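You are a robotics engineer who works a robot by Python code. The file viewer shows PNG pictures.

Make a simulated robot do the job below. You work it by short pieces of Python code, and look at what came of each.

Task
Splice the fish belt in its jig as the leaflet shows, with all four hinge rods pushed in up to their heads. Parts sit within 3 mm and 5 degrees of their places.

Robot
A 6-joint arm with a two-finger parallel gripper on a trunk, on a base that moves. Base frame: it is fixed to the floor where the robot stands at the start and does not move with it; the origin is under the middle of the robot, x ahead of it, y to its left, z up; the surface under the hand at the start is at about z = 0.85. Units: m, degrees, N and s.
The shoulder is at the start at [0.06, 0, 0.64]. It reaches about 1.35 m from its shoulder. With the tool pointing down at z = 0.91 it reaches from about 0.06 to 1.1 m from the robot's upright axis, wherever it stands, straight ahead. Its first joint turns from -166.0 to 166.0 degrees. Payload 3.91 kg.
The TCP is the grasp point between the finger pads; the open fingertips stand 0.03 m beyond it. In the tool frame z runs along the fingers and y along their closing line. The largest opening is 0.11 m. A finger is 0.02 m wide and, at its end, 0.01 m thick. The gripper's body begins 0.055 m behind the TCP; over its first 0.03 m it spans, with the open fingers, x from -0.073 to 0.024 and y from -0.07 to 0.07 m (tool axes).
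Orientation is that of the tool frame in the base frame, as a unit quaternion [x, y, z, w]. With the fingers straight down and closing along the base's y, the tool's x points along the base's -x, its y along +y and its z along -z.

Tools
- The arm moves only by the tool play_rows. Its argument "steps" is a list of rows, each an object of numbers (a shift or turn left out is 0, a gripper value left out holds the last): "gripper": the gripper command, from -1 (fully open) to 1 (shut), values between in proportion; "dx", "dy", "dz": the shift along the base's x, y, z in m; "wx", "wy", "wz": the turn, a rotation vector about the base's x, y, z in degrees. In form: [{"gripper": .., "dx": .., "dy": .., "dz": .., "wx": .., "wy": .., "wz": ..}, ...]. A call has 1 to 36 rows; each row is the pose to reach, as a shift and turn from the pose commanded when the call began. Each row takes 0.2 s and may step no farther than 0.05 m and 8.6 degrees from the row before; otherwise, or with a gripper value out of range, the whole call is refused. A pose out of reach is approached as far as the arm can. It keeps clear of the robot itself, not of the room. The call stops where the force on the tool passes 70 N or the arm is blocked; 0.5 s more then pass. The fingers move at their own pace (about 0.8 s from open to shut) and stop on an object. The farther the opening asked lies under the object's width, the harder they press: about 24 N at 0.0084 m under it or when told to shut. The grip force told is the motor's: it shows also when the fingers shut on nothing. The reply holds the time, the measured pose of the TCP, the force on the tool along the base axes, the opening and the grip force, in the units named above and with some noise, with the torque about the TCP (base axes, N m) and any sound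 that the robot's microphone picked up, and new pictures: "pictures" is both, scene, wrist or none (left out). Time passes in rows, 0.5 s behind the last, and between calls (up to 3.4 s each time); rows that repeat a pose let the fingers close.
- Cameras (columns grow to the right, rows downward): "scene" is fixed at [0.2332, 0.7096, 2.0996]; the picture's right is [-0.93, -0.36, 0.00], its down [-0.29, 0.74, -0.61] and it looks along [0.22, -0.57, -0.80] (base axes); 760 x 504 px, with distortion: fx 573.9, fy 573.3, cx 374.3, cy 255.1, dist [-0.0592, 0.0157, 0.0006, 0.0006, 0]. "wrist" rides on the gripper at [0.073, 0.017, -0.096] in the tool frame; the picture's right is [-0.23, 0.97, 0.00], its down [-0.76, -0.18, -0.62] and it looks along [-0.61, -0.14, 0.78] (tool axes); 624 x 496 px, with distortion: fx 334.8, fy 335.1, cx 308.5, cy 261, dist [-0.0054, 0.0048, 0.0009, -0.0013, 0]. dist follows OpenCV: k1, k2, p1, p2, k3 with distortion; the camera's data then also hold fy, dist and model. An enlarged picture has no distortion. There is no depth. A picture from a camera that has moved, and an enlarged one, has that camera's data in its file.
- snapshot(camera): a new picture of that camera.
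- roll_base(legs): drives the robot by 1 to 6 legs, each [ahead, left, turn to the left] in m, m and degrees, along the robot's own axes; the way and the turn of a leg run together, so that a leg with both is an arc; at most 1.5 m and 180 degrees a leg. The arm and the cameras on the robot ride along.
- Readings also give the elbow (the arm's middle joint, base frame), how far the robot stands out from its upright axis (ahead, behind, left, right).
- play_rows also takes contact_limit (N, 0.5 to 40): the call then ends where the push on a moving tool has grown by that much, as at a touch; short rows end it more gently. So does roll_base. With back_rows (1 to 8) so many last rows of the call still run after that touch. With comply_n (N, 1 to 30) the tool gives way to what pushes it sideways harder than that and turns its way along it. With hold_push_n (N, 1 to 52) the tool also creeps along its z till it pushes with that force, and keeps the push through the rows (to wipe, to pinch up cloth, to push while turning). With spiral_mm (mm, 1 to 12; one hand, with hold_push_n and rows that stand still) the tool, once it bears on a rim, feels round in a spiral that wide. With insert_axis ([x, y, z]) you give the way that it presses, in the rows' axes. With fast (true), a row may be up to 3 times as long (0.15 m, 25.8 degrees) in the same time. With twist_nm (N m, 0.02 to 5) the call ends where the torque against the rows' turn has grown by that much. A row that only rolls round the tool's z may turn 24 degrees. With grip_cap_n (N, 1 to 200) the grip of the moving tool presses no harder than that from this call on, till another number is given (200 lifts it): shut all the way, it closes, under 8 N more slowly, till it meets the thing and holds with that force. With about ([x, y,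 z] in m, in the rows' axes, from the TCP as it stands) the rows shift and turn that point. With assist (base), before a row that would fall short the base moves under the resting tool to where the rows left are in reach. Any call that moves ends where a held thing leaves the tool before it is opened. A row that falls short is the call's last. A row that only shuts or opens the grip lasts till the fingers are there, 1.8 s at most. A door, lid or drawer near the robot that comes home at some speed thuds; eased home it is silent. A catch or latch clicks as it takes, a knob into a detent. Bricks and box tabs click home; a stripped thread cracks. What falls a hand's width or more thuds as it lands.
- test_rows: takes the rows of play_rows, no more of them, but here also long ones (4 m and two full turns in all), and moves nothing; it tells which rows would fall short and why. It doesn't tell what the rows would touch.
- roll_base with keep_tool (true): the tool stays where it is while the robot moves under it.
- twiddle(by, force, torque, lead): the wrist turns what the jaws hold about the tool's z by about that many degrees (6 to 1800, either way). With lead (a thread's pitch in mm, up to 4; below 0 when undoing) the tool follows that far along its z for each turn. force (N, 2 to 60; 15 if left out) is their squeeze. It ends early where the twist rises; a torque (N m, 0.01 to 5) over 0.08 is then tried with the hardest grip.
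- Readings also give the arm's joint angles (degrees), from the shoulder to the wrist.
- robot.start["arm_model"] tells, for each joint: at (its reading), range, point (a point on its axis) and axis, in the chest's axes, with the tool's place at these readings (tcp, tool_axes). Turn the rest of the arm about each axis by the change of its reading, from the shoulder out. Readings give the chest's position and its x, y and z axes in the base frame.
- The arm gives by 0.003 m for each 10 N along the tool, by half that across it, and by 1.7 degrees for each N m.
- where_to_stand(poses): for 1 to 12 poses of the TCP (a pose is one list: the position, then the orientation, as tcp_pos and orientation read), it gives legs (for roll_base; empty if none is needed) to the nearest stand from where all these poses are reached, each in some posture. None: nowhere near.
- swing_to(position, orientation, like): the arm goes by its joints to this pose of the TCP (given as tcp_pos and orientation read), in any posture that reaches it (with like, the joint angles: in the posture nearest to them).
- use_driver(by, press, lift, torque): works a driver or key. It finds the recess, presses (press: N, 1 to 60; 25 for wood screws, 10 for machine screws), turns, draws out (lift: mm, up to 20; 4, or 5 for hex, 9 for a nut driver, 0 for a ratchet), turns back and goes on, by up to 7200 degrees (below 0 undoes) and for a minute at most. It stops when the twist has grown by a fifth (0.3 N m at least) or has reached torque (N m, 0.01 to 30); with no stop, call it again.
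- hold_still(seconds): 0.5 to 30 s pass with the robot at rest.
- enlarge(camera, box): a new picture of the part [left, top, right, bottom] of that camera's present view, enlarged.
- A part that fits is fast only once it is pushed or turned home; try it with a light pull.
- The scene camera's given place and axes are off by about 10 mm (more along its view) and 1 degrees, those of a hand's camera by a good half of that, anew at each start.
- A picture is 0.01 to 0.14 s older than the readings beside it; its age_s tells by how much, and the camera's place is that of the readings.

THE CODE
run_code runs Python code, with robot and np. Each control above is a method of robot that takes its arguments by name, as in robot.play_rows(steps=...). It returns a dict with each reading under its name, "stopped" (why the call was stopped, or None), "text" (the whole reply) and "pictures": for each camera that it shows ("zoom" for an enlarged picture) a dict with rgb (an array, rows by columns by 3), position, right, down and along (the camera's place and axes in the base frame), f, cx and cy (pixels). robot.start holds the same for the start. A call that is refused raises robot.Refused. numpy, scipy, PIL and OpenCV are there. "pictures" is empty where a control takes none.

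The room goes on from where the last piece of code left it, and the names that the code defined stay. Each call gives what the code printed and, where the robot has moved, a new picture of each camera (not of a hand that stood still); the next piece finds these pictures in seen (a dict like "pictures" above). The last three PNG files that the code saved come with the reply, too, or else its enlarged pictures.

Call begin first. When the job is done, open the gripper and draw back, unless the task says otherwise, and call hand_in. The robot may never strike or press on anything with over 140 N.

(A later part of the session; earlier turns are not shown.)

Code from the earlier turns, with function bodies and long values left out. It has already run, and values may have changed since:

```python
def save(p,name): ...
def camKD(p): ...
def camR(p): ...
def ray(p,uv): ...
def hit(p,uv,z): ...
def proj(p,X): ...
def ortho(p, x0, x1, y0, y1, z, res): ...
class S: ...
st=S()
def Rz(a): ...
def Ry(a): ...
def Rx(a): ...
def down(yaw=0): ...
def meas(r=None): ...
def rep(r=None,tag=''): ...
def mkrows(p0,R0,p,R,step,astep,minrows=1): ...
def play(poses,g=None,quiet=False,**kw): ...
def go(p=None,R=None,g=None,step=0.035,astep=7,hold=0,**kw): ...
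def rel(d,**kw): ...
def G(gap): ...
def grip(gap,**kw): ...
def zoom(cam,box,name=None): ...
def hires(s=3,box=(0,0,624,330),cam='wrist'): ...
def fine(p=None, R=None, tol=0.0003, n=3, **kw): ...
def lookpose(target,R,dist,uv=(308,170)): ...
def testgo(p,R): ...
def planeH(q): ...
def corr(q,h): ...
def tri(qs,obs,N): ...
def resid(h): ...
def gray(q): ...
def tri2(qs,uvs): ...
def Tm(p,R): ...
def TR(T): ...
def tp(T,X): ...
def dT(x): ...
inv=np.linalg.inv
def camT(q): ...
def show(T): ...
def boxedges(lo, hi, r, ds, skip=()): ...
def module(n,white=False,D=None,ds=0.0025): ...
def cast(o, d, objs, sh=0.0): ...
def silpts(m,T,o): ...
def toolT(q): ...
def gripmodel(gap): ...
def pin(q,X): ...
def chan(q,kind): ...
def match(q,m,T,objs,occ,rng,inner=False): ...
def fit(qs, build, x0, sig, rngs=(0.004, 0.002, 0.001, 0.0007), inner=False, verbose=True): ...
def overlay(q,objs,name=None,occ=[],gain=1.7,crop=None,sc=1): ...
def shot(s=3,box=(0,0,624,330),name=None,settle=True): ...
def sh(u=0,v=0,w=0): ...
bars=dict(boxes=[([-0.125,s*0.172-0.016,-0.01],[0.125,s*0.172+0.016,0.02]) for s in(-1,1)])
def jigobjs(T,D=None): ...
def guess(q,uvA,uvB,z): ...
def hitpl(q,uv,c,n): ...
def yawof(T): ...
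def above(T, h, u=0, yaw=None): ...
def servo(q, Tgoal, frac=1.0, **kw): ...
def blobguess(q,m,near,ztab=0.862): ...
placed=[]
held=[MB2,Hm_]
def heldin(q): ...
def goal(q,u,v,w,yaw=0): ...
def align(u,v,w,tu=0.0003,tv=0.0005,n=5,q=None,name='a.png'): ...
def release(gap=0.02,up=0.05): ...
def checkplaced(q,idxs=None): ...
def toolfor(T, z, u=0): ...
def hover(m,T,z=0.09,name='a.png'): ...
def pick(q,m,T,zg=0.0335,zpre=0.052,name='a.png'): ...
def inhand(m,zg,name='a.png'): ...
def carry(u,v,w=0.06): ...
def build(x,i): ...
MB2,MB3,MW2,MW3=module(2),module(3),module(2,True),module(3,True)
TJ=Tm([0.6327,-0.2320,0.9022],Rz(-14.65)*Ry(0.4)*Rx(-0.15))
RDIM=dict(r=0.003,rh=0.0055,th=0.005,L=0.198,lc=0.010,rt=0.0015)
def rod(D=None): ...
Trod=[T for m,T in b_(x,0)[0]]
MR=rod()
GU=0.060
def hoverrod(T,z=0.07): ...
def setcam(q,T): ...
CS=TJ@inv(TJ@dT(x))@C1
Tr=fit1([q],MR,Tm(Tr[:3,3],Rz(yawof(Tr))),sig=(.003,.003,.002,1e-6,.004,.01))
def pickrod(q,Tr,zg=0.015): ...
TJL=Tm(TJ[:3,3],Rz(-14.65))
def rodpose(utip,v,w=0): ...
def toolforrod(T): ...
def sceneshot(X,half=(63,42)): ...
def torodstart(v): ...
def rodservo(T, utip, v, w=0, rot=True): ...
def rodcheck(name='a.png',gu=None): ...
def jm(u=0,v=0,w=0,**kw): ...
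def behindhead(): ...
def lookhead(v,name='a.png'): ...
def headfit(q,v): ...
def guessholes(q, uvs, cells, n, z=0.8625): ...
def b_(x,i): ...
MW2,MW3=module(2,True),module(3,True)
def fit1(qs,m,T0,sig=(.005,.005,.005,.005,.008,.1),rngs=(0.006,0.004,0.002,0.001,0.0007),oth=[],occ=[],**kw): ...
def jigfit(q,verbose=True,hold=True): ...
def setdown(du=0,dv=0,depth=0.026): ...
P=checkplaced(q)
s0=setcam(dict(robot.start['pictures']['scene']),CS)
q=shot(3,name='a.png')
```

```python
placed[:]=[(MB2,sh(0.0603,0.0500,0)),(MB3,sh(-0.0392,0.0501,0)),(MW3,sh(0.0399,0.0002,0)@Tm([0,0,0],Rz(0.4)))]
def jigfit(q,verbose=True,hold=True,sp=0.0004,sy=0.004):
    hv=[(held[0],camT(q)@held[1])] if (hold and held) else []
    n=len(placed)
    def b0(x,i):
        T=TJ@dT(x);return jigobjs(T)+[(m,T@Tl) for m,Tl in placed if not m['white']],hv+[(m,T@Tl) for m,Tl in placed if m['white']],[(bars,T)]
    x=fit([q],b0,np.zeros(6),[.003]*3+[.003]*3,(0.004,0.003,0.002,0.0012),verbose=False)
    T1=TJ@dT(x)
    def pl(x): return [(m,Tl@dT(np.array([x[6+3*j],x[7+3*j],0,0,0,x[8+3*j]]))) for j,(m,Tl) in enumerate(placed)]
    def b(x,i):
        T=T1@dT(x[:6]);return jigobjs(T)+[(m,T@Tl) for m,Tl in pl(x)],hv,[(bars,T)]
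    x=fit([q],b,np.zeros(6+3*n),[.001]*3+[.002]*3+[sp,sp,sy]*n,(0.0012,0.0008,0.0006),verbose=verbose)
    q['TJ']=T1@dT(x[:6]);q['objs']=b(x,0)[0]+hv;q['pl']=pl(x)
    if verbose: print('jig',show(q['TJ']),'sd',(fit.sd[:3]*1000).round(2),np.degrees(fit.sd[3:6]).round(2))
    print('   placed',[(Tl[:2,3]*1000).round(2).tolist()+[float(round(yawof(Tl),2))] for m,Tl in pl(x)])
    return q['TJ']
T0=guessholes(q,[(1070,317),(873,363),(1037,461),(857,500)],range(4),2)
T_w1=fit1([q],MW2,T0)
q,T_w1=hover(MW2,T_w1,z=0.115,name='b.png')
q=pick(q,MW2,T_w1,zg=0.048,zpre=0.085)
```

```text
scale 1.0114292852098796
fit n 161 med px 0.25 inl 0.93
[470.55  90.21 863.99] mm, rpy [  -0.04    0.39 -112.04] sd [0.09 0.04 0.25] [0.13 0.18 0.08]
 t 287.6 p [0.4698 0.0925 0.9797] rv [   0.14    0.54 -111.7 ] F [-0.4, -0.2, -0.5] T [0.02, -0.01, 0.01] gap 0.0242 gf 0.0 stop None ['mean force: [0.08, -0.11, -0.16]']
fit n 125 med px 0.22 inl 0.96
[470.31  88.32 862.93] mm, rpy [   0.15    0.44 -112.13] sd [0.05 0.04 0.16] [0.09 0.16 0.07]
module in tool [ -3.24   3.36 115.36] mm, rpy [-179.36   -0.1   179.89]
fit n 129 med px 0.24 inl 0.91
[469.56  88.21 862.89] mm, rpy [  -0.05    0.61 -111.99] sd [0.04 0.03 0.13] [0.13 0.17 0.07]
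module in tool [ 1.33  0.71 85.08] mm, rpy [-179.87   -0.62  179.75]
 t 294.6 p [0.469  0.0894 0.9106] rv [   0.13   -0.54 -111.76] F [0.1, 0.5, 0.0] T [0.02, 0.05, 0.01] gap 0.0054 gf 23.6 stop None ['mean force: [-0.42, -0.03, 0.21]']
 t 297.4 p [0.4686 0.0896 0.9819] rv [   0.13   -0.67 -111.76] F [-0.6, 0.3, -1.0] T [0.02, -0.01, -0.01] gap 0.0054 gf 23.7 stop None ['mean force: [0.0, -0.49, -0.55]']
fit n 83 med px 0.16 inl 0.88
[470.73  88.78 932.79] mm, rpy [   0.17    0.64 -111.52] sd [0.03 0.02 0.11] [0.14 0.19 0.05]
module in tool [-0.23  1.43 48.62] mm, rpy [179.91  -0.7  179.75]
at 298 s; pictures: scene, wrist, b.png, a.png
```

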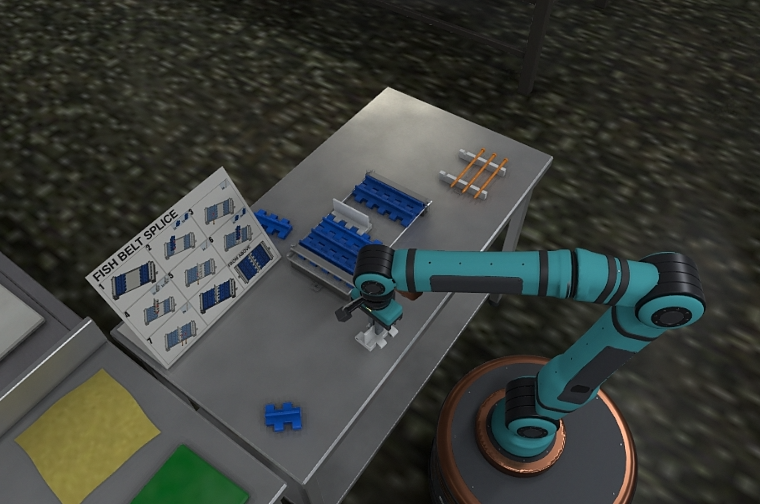

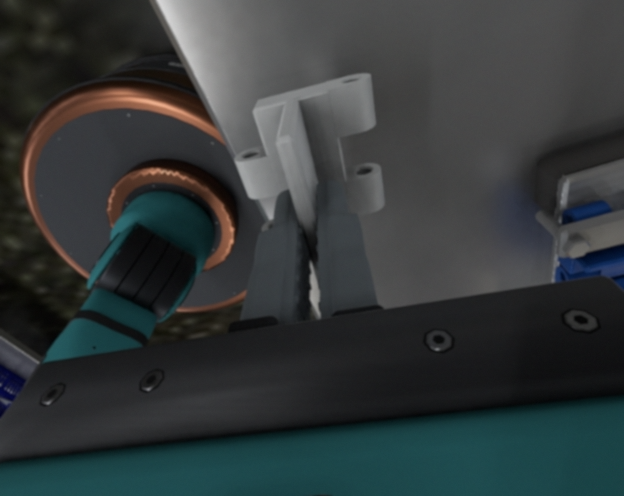

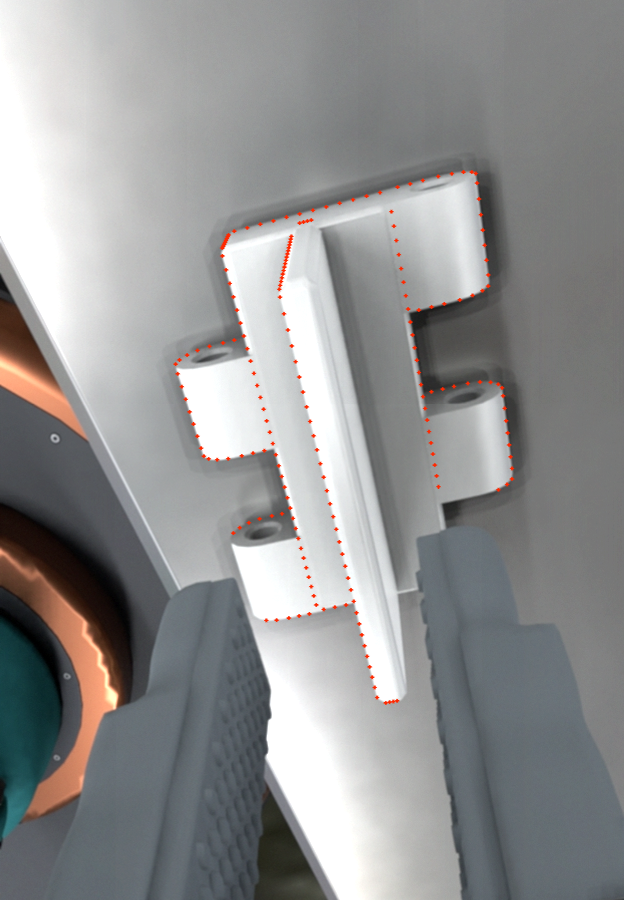

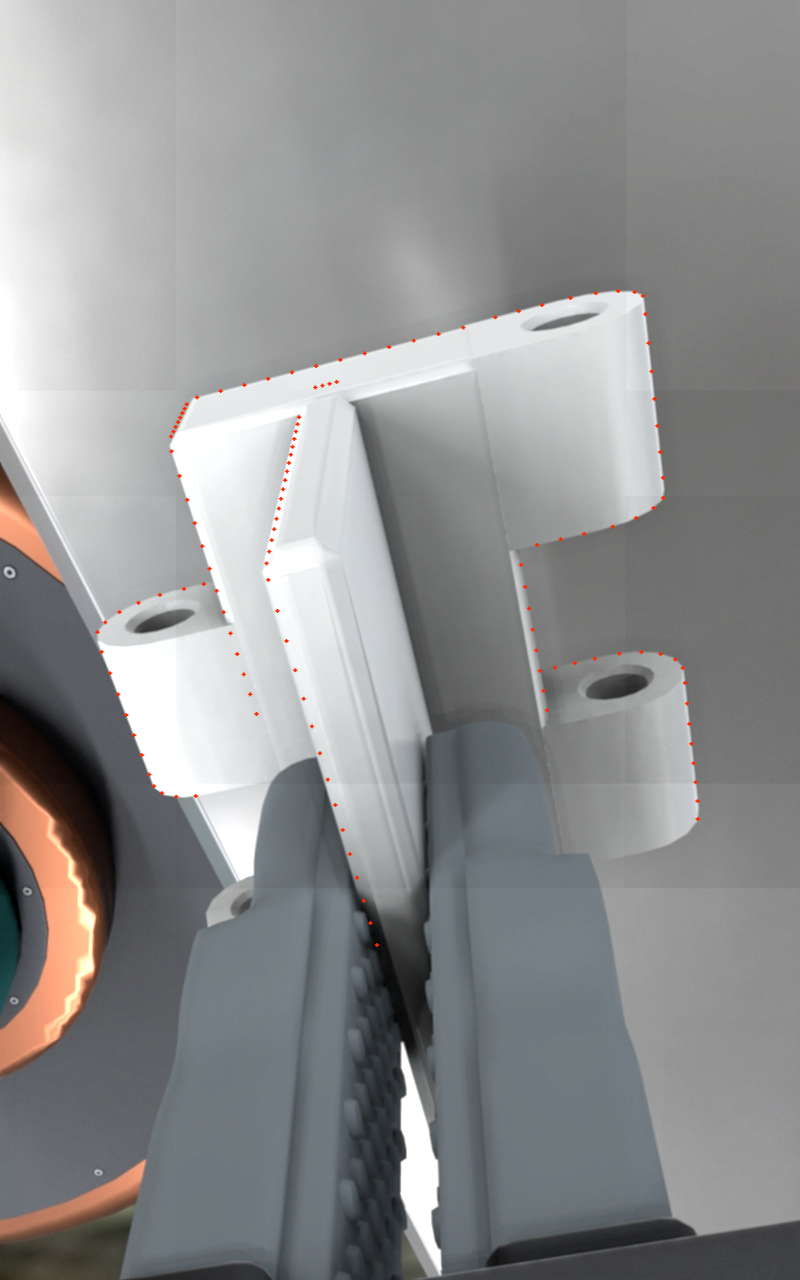

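```python
q=carry(-0.065,0.0,w=0.075)
servo(q,goal(q,-0.064,0,0.022),step=0.004,contact_limit=4)
q=align(-0.0597,-0.0001,0.021,tu=0.00025,tv=0.0006,n=4)
```

```text
t 304.9 p [ 0.5696 -0.2166  1.0267] rv [  0.     0.   -14.95] F [-0.6, -0.1, -0.7] T [-0.01, 0.01, -0.01] gap 0.0054 gf 23.9 stop None ['mean force: [0.3, -0.23, -1.04]']
fit n 135 med px 0.13 inl 0.92
jig [ 633.04 -231.76  902.83] mm, rpy [ -0.07   0.41 -14.6 ] sd [0.06 0.13 0.36] [0.07 0.07 0.02]
   placed [[60.3, 50.0, 0.0], [-39.81, 50.48, -0.08], [39.9, 0.2, 0.4]]
held in jig [-64.86   0.27  74.14] mm, rpy [-0.2   0.37 -0.15]
 t 308.8 p [ 0.569  -0.2162  0.9742] rv [  0.23  -0.34 -14.48] F [0.1, -0.7, -0.9] T [0.0, -0.02, -0.01] gap 0.0054 gf 24.2 stop None ['mean force: [0.07, -0.06, -0.98]']
   placed [[60.3, 50.0, -0.0], [-39.83, 50.13, 0.02], [39.9, 0.2, 0.4]]
held in jig [-65.31  -0.01  21.89] mm, rpy [0.1  0.08 0.33]
   placed [[60.3, 50.0, 0.0], [-39.83, 50.15, -0.06], [39.9, 0.2, 0.4]]
held in jig [-58.94   0.58  20.88] mm, rpy [-0.27 -0.19 -0.16]
   placed [[60.3, 50.0, 0.0], [-39.83, 50.11, -0.06], [39.9, 0.2, 0.4]]
held in jig [-59.31   0.61  21.32] mm, rpy [ 0.11  0.25 -0.17]
   placed [[60.3, 50.0, -0.0], [-39.83, 50.18, -0.06], [39.9, 0.2, 0.4]]
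held in jig [-59.29  -0.64  20.52] mm, rpy [-0.24 -0.04  0.34]
   placed [[60.3, 50.0, -0.0], [-39.82, 50.17, -0.05], [39.9, 0.2, 0.4]]
held in jig [-59.43  -0.68  21.08] mm, rpy [ 0.09 -0.38 -0.16]
at 315 s; pictures: scene, wrist, a.png
```

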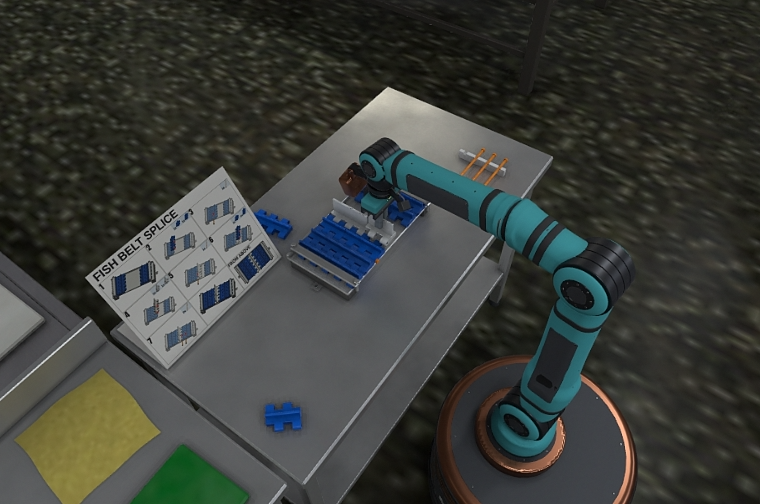

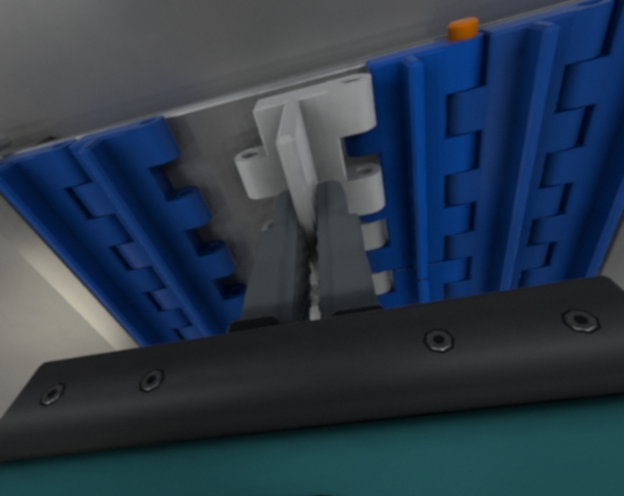

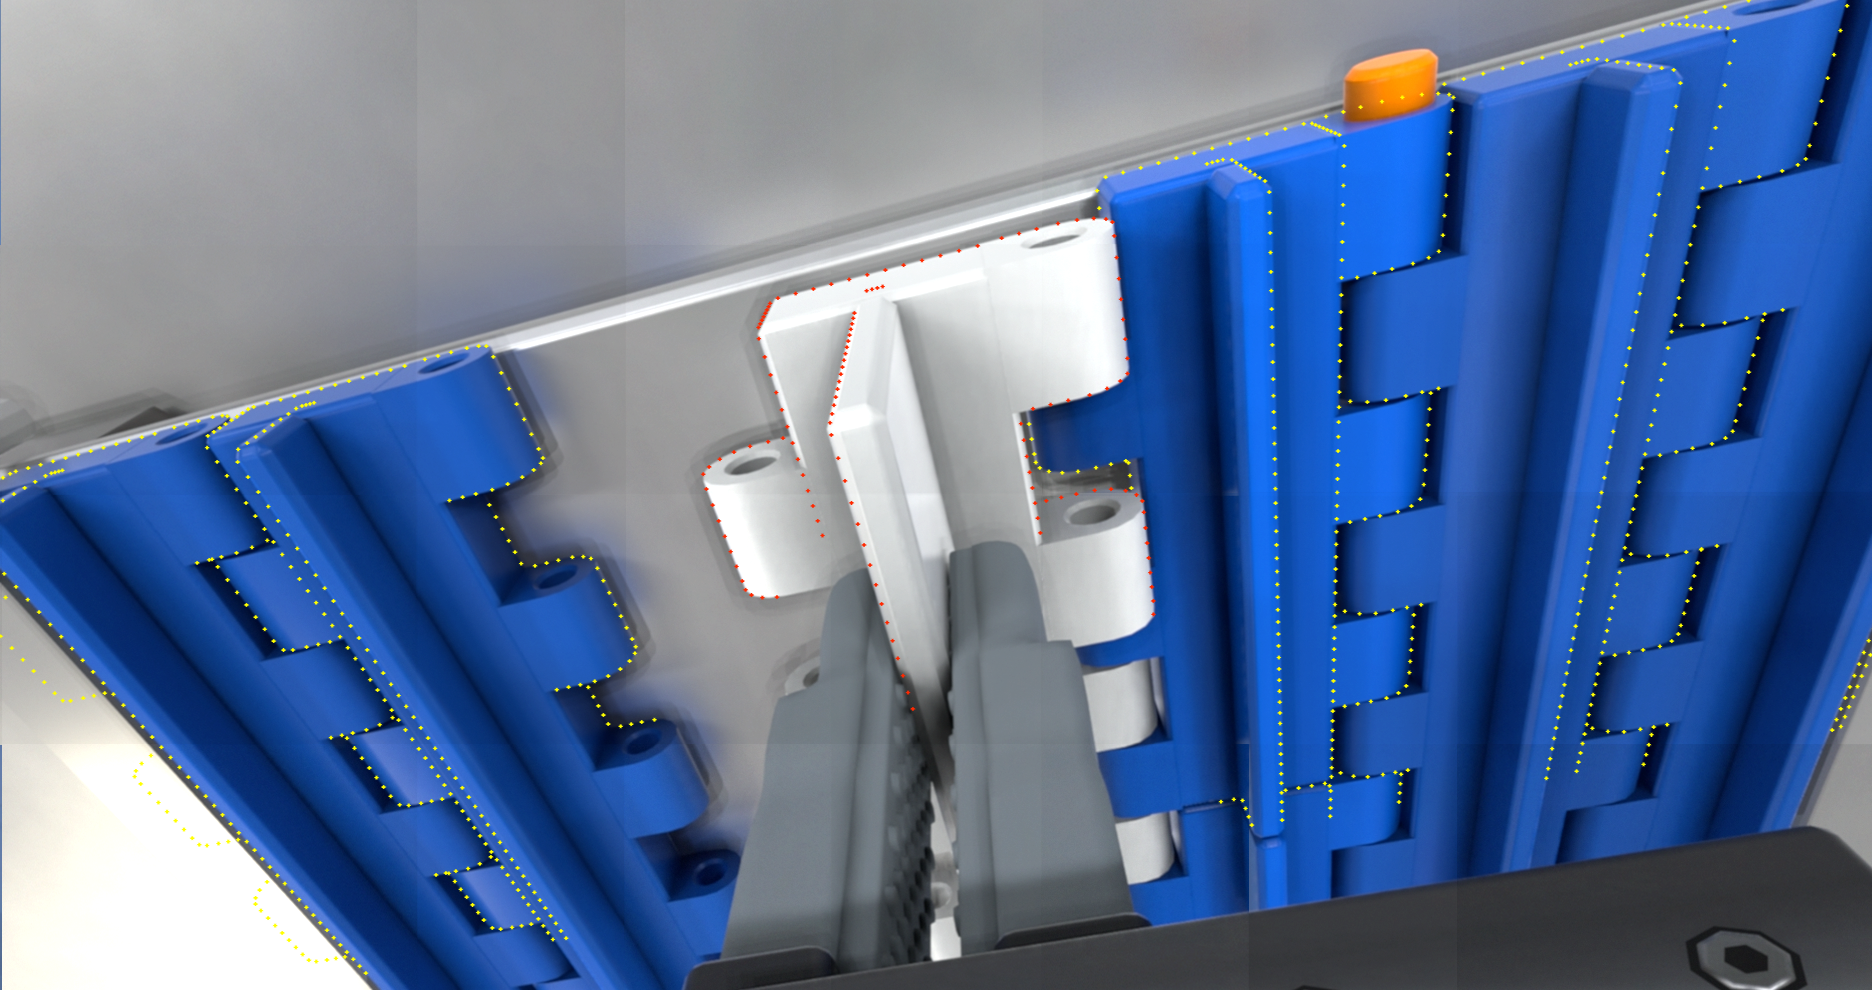

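```python
placed[1]=(MB3,sh(-0.0398,0.0501,0));placed[2]=(MW3,sh(0.0394,0.0002,0)@Tm([0,0,0],Rz(0.4)))
q,T=setdown(-0.0008,0.0005)
```

```text
t 319.2 p [ 0.5736 -0.2186  0.9531] rv [  0.11  -0.57 -14.93] F [1.9, 0.0, -0.1] T [-0.02, 0.05, 0.01] gap 0.0054 gf 24.1 stop stopped in row 15: the force on the tool changed by as much as was asked; the commanded pose now lies on the row's line, as far along as the tool got []
fit n 116 med px 0.25 inl 0.97
jig [ 634.66 -231.89  902.58] mm, rpy [ -0.11   0.4  -14.5 ] sd [0.05 0.12 0.21] [0.07 0.07 0.02]
   placed [[60.3, 50.0, 0.0], [-40.37, 50.14, -0.09], [39.4, 0.2, 0.4]]
held in jig [-61.22  -0.19  -0.2 ] mm, rpy [-0.12  0.06 -0.14]
 t 319.7 p [ 0.574  -0.2184  0.9531] rv [  0.11  -0.46 -14.93] F [-1.0, -0.1, 0.7] T [0.02, 0.1, 0.03] gap 0.0054 gf 24.6 stop None ['mean force: [0.4, 0.23, 0.56]']
at 320 s; pictures: scene, wrist, a.png
```

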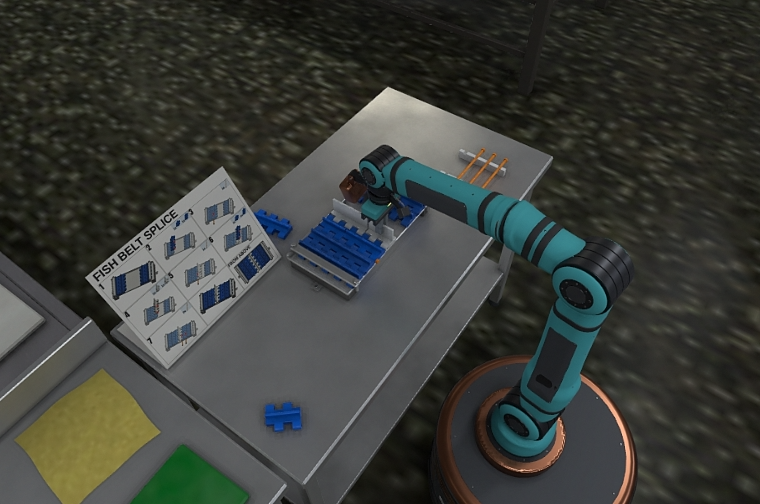

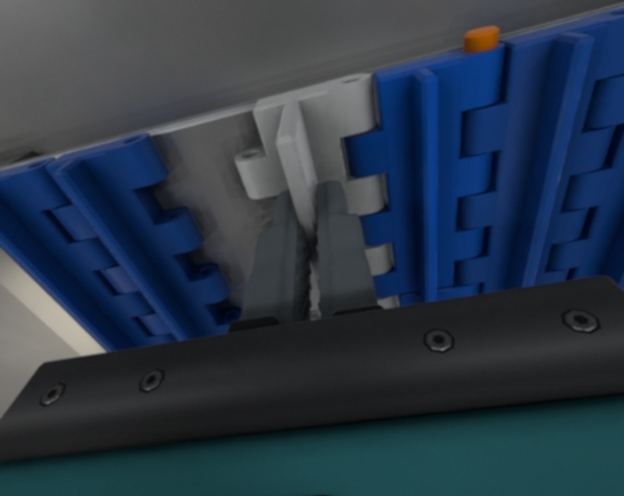

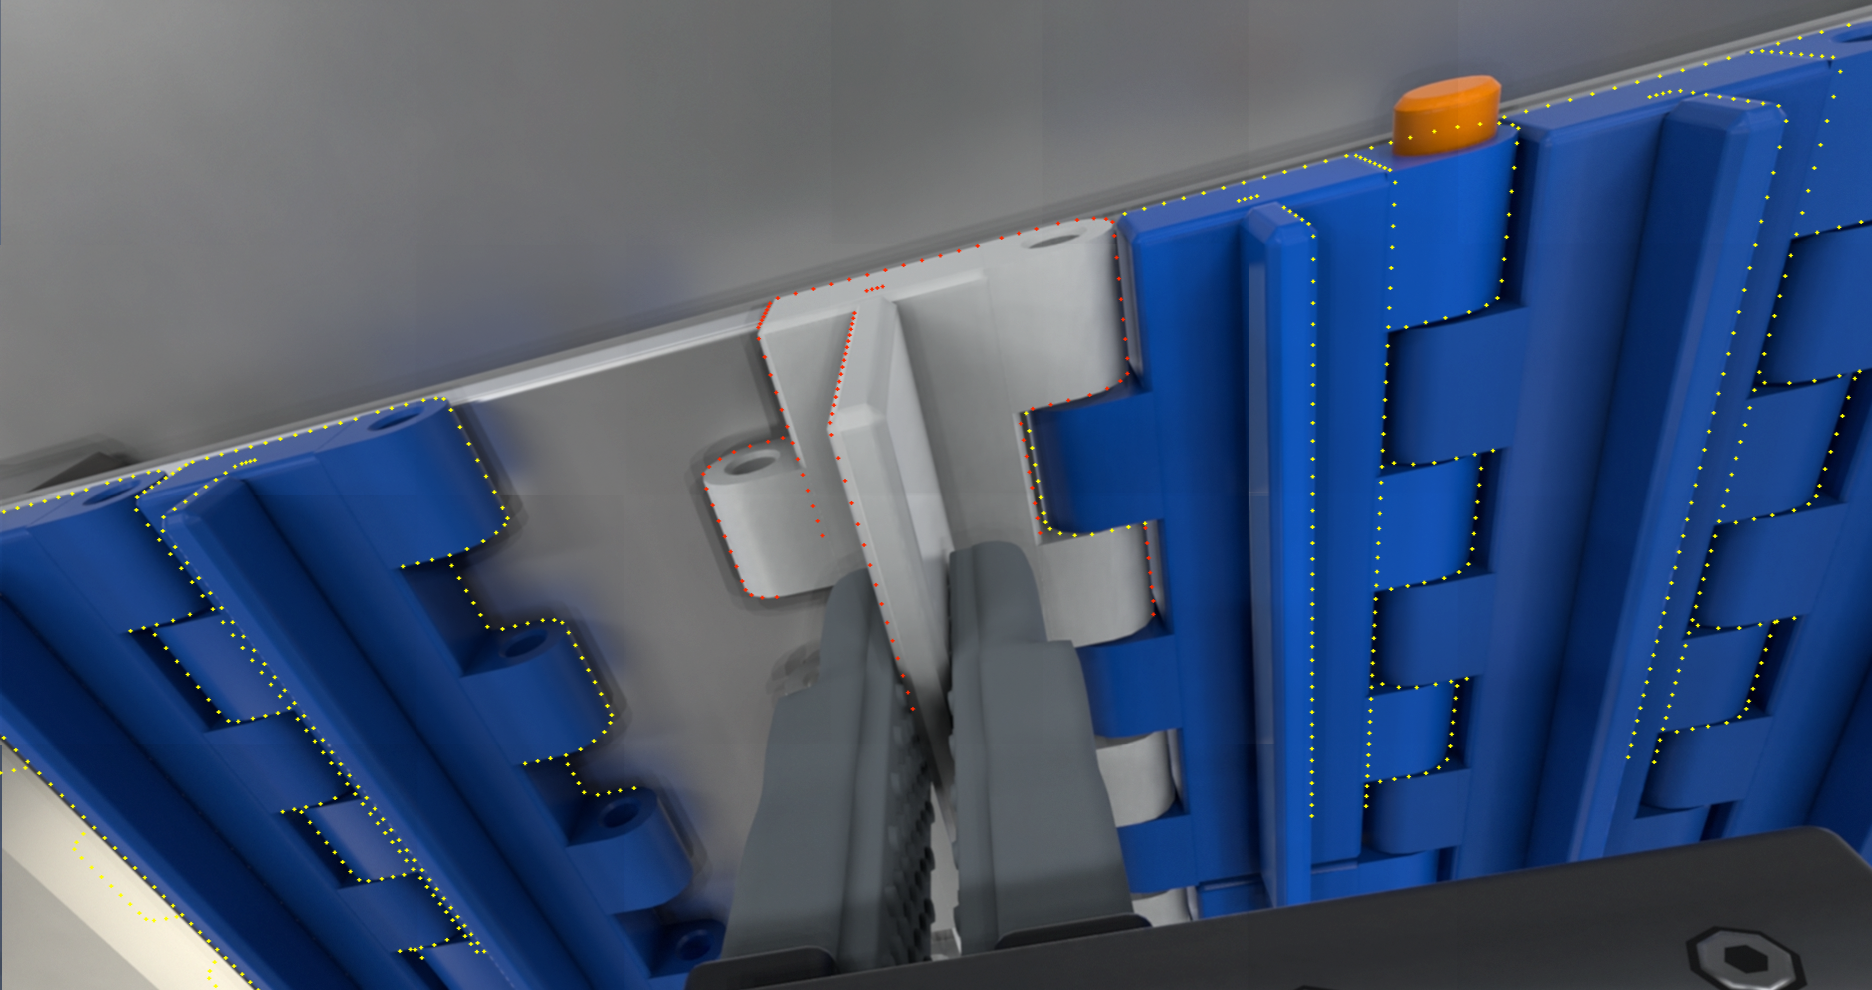

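```python
release(gap=0.022,up=0.075)
placed[1]=(MB3,sh(-0.0404,0.0501,0))
placed.append((MW2,sh(-0.061,-0.0002,0)))
go(tp(TJL,[-0.04,-0.02,0.15]),down(-14.65),g=G(0.11),hold=3,step=0.02)
q=shot();jigfit(q,sp=0.001);overlay(q,q['objs'],'b.png',gain=1.3)
placed[:]=q['pl']
def prerod(k):
    global q,Tr
    hoverrod(Trod[k])
    q=shot(3,(200,0,408,330))
    Tr=fit1([q],MR,Tm(Trod[k][:3,3]+[0,0,0.0015],Rz(yawof(Trod[k]))),sig=(.003,.003,.0015,1e-6,.004,.01))
    r=servo(q,toolfor(Tr@sh(GU),0.035),step=0.004,contact_limit=4);assert not r['stopped']
    q=shot(3,(200,0,408,330))
    Tr=fit1([q],MR,Tm(Tr[:3,3],Rz(yawof(Tr))),sig=(.003,.003,.0015,1e-6,.004,.01));print('rod in tool',show(inv(toolT(q))@Tr@sh(GU)))
    overlay(q,[(MR,Tr)],'a.png',gain=1.2)
prerod(2)
```

```text
t 323.2 p [ 0.5735 -0.218   1.0266] rv [  0.23  -0.69 -15.06] F [0.2, 0.3, 0.5] T [-0.02, 0.01, -0.02] gap 0.0216 gf 0.0 stop None []
 t 324.2 p [ 0.589  -0.2412  1.0514] rv [  0.11   0.   -14.93] F [-0.7, 0.5, -0.1] T [0.01, 0.01, 0.0] gap 0.1098 gf 0.1 stop None ['mean force: [0.04, -0.23, 0.49]']
fit n 440 med px 0.22 inl 0.95
jig [ 632.65 -232.27  902.03] mm, rpy [ -0.2    0.59 -14.7 ] sd [0.05 0.04 0.12] [0.05 0.05 0.02]
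   placed [[59.93, 50.73, 0.03], [-40.4, 50.1, 0.0], [40.25, 0.12, 0.34], [-61.21, -0.13, -0.07]]
 t 330.2 p [ 0.4163 -0.6218  0.9458] rv [ 0.    0.12 75.21] F [0.0, 0.2, -0.1] T [0.03, 0.0, -0.01] gap 0.0215 gf 0.0 stop None ['mean force: [0.39, 0.3, -0.42]']
fit n 91 med px 0.17 inl 0.88
[ 401.02 -677.97  879.24] mm, rpy [ 0.    0.05 75.36] sd [0.05 0.07 0.71] [0.   0.15 0.04]
 t 333.1 p [ 0.4199 -0.6194  0.9132] rv [ 0.74  0.   75.05] F [-0.2, -0.5, 1.1] T [0.0, 0.02, 0.01] gap 0.0215 gf 0.1 stop None ['mean force: [-0.01, 0.02, 0.24]']
fit n 80 med px 0.22 inl 0.85
[ 400.77 -676.84  879.94] mm, rpy [-0.    0.05 75.34] sd [0.05 0.06 0.61] [0.   0.15 0.04]
rod in tool [ 0.83  3.73 33.36] mm, rpy [179.71  -0.38 179.74]
at 334 s; pictures: scene, wrist, b.png, a.png
```

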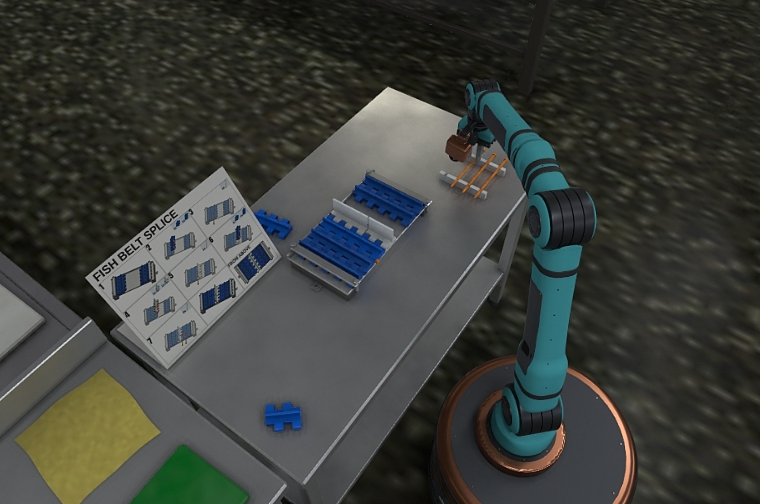

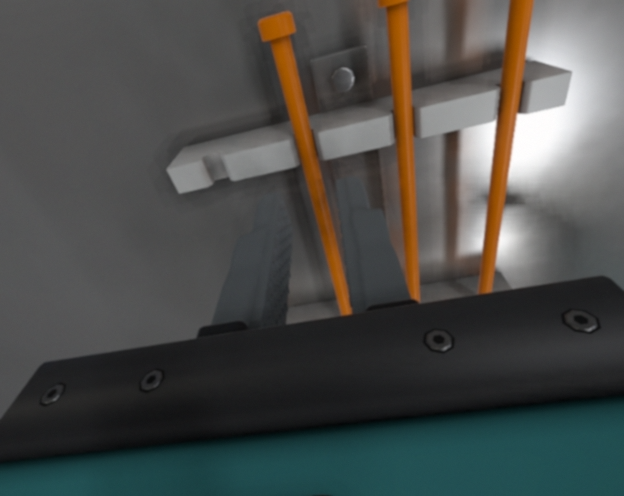

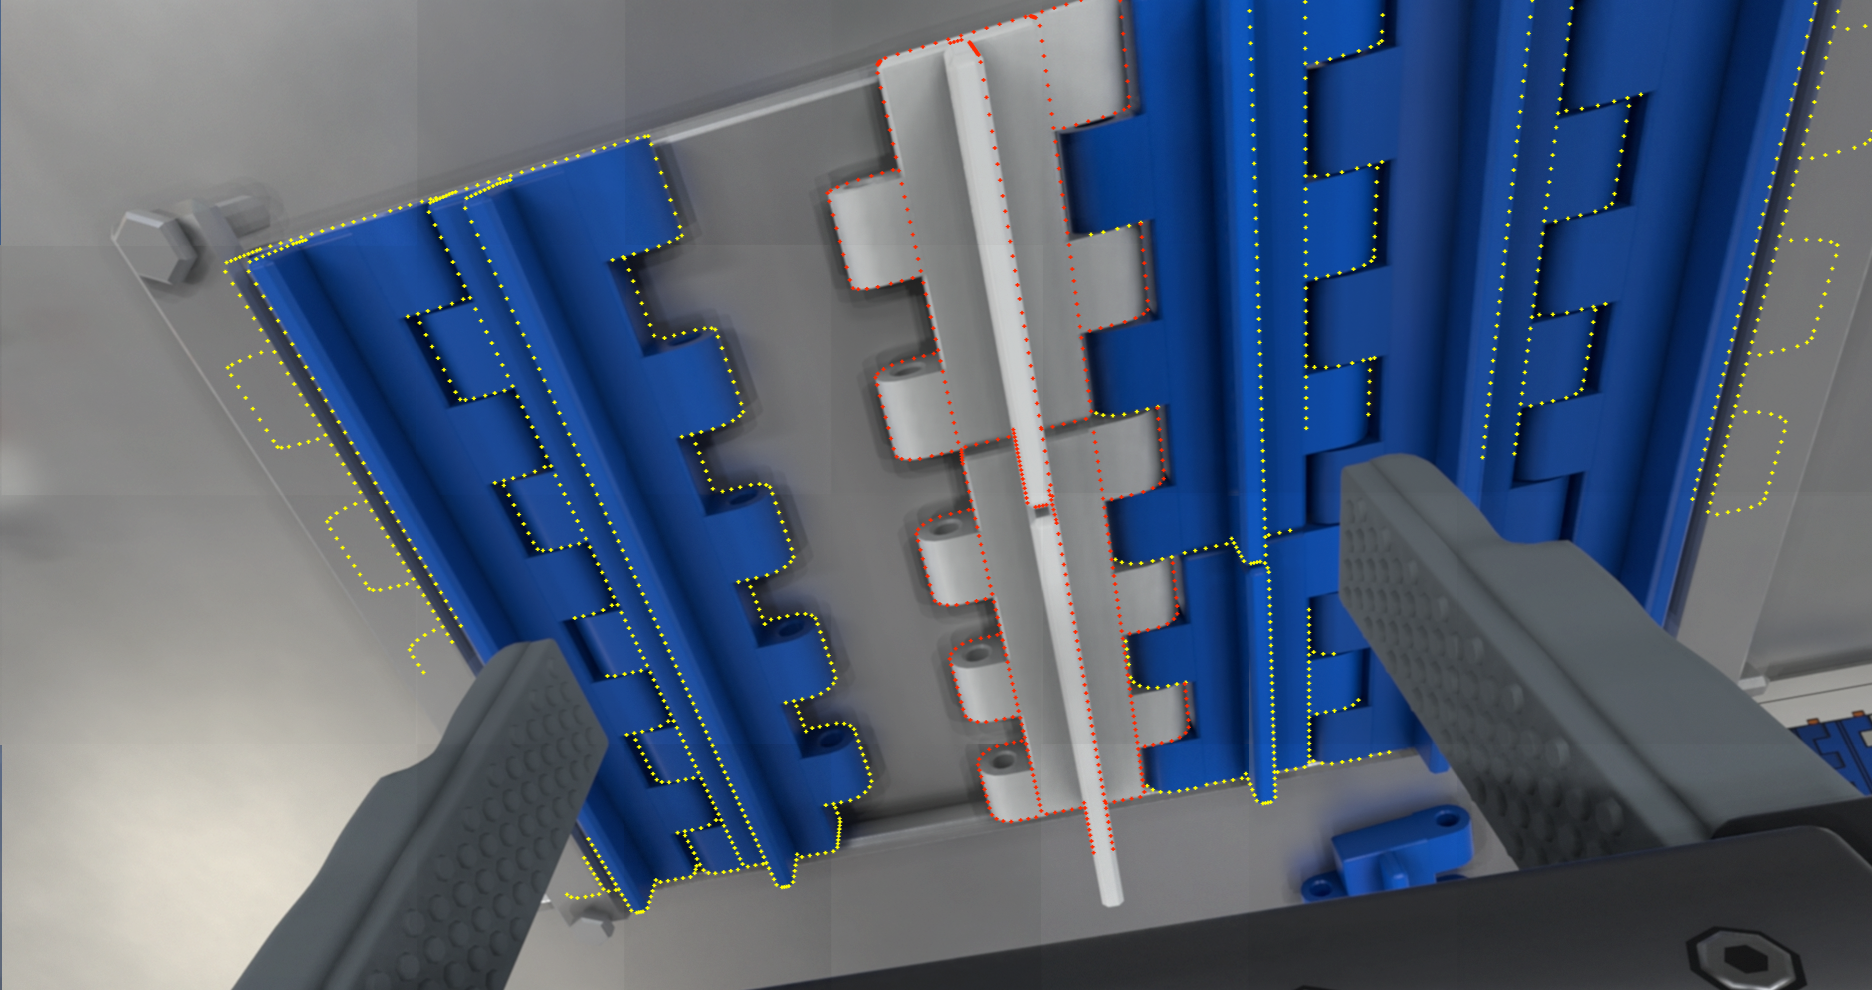

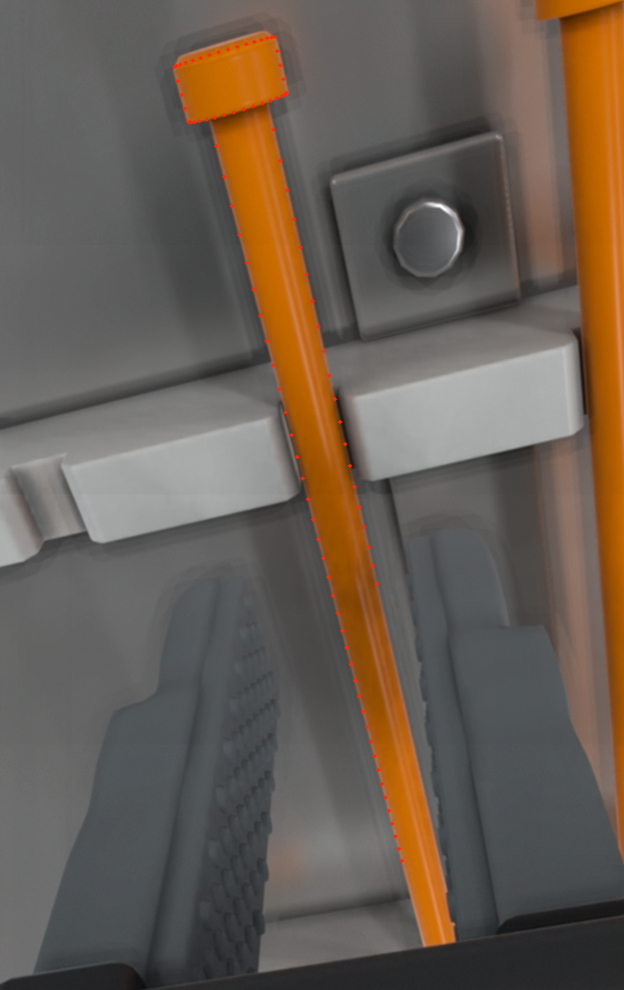

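```python
Tr[2,3]=0.8785
q=pickrod(q,Tr)
torodstart(0.0250)
qw,T=rodcheck('b.png')
```

```text
t 335.6 p [ 0.4147 -0.619   0.8941] rv [ 0.25  0.25 75.71] F [-0.1, -0.2, 0.1] T [0.0, -0.02, -0.01] gap 0.0215 gf 0.0 stop None ['mean force: [0.31, -0.02, 0.1]']
 t 336.4 p [ 0.4152 -0.6189  0.8945] rv [-0.25  0.37 75.46] F [1.5, 0.3, -0.3] T [0.01, 0.0, -0.08] gap 0.0059 gf 24.0 stop None ['mean force: [0.22, -0.54, -0.12]']
 t 339.6 p [ 0.4163 -0.6205  0.9789] rv [-0.12  0.25 75.62] F [0.1, 0.3, 0.3] T [0.02, 0.0, -0.02] gap 0.0059 gf 24.3 stop None ['mean force: [-0.47, 0.28, 0.21]']
fit n 57 med px 0.19 inl 0.74
[ 399.92 -677.35  966.45] mm, rpy [-0.18  0.63 75.74] sd [0.04 0.06 0.45] [0.   0.32 0.07]
rod in tool [-0.15  1.72 13.37] mm, rpy [-180.     -0.17  179.87]
 t 349.5 p [ 0.3967 -0.1471  0.9155] rv [  0.11   0.   -14.82] F [-0.1, -0.5, -0.2] T [0.03, 0.05, -0.02] gap 0.0059 gf 23.7 stop None ['mean force: [0.25, -0.14, -0.77]']
[23.7, -21.7, 0.0, 125.6, 0.1, 76.0, -8.9]
fit n 79 med px 0.24 inl 0.99
by readings tip [-111.27   24.99   -1.24] grip [-248.77   24.99   -0.7 ] [-0.16  0.23  0.  ]
with scene tip [-113.95   23.98   -1.72] grip [-251.46   24.1    -1.64] [-0.01  0.03 -0.05]
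at 350 s; pictures: scene, wrist, a.png, b.png
```

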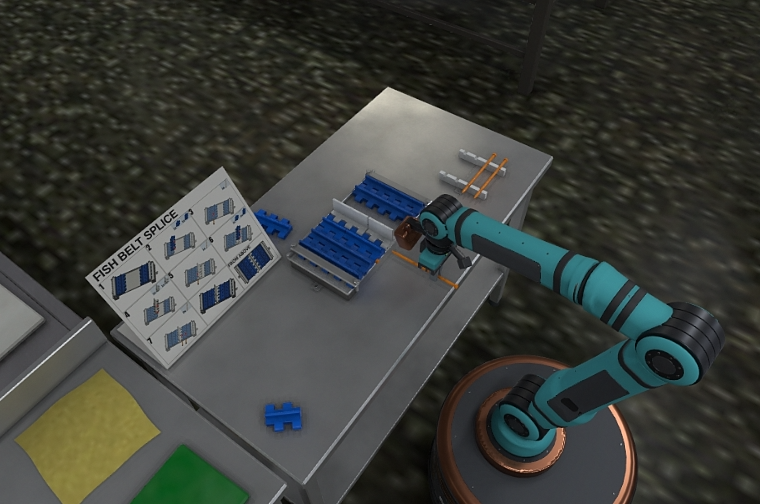

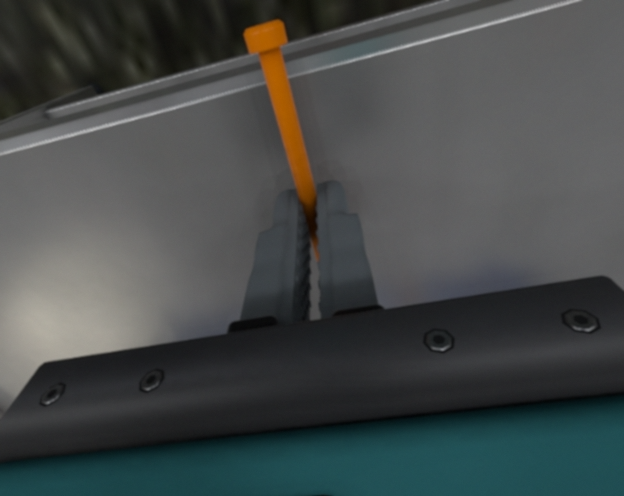

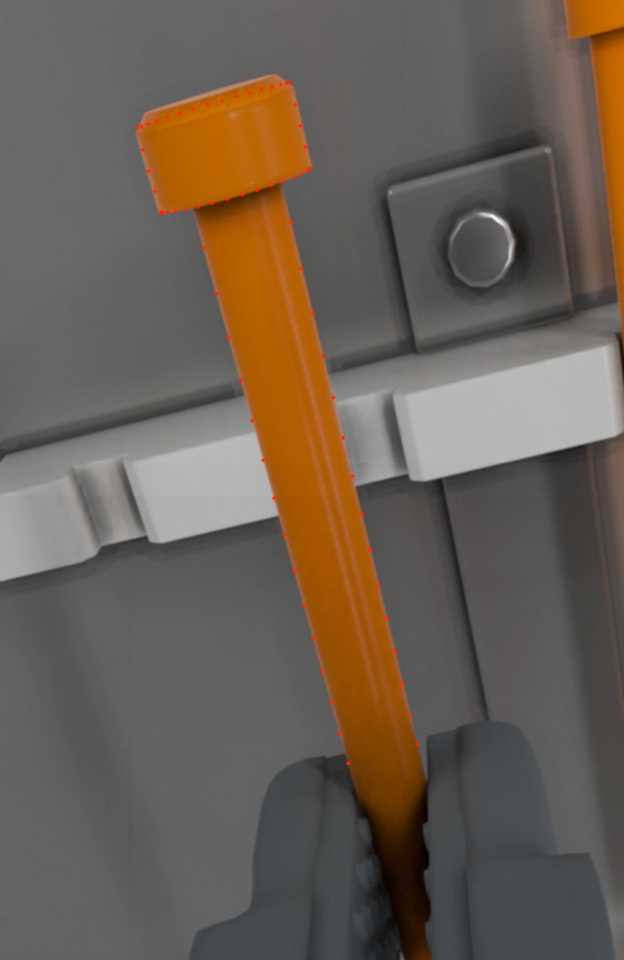

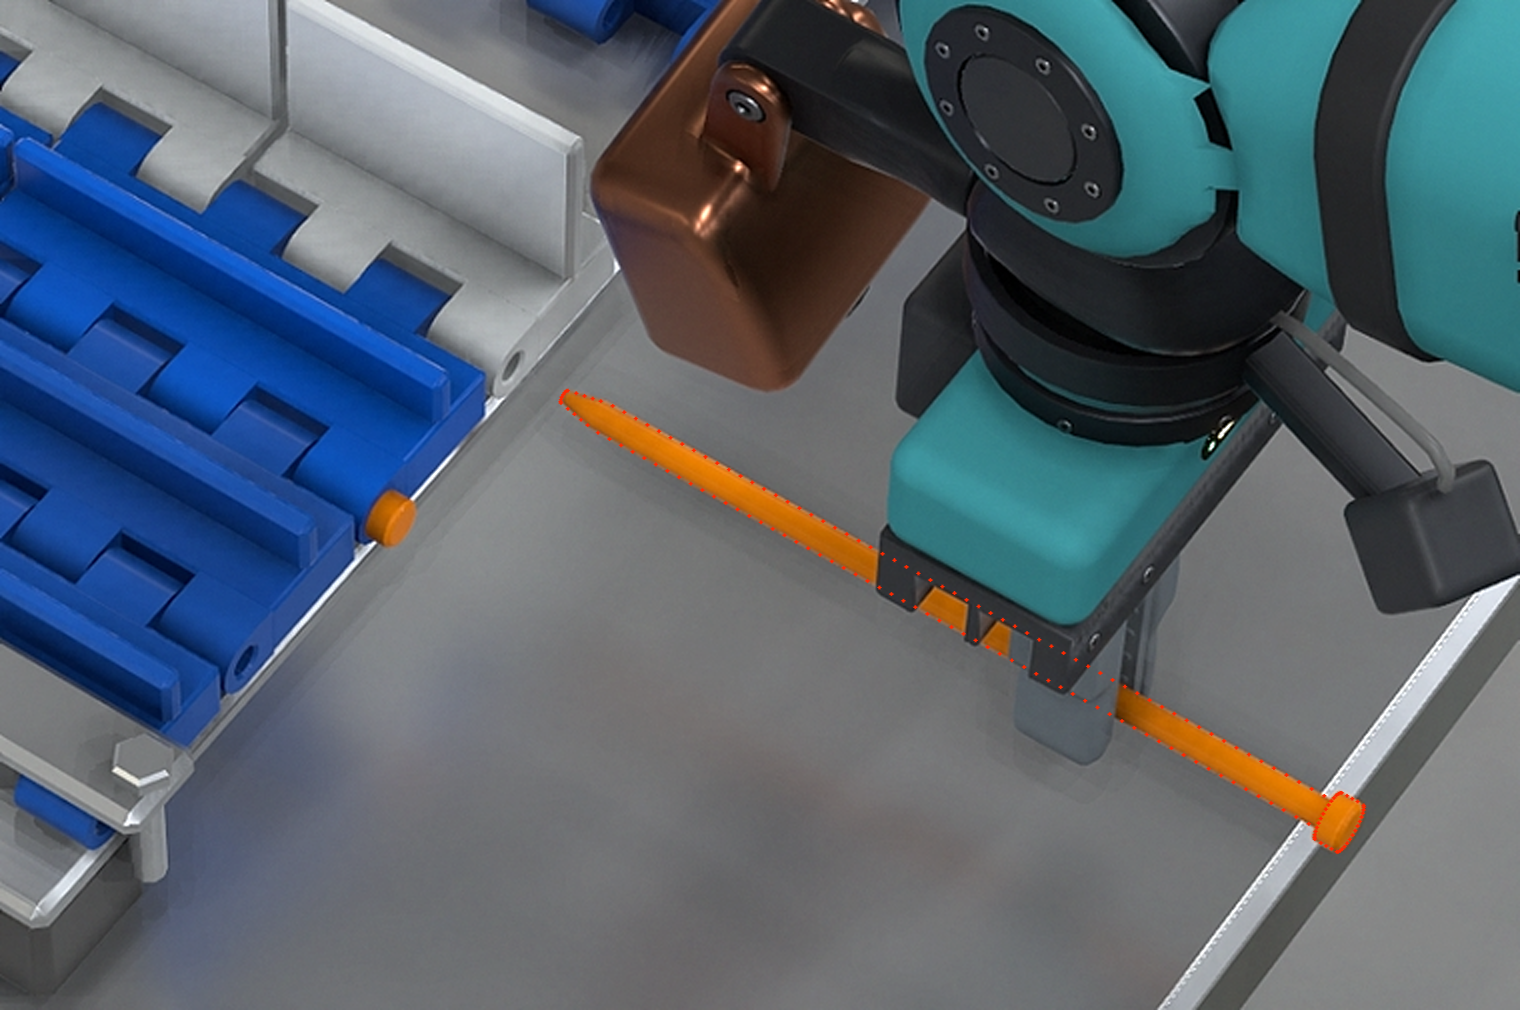

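```python
def tiperr(T,v): return tp(inv(TJ)@T,[RDIM['L'],0,0])-[0,v,0]
def feed(T,v):
    for i in range(3):
        rodservo(T,-0.106,v,0.0002);qw,T=rodcheck('a.png')
        e=tiperr(T,v)
        if np.hypot(e[1],e[2])<0.0009: break
    assert np.hypot(e[1],e[2])<0.0013
    jm(0.003,-e[1]*0.6,-e[2]*0.6,step=0.002,quiet=True,contact_limit=5)
    r=jm(0.037,step=0.002,contact_limit=5)
    qw,T=rodcheck('b.png');rep()
    return r,T
r,T=feed(T,0.0250)
```

```text
t 351.6 p [ 0.4048 -0.1478  0.9169] rv [  0.34  -0.46 -14.93] F [0.7, 0.6, 0.1] T [0.03, 0.01, 0.01] gap 0.0059 gf 24.6 stop None ['mean force: [0.23, -0.3, 0.09]']
fit n 79 med px 0.24 inl 0.97
by readings tip [-103.74   25.31    1.37] grip [-241.24   25.43    1.05] [ 0.2  -0.13 -0.05]
with scene tip [-105.77   25.01   -0.1 ] grip [-243.27   25.25   -0.73] [ 0.35 -0.26 -0.1 ]
 t 357.2 p [ 0.4438 -0.1565  0.9169] rv [  0.34  -0.46 -14.93] F [-0.5, -0.1, 0.5] T [0.0, 0.02, 0.01] gap 0.0059 gf 24.3 stop None []
fit n 62 med px 0.21 inl 1.0
by readings tip [-64.45  26.01   1.6 ] grip [-201.96   26.29    1.2 ] [ 0.19 -0.17 -0.12]
with scene tip [-66.47  25.64   0.99] grip [-203.97   25.91    0.27] [ 0.34 -0.3  -0.11]
 t 357.7 p [ 0.4441 -0.1565  0.9169] rv [  0.34  -0.46 -14.93] F [-0.2, -0.1, -0.1] T [-0.01, -0.02, 0.01] gap 0.0059 gf 24.2 stop None ['mean force: [0.02, 0.51, -0.14]']
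at 358 s; pictures: scene, wrist, a.png, b.png
```

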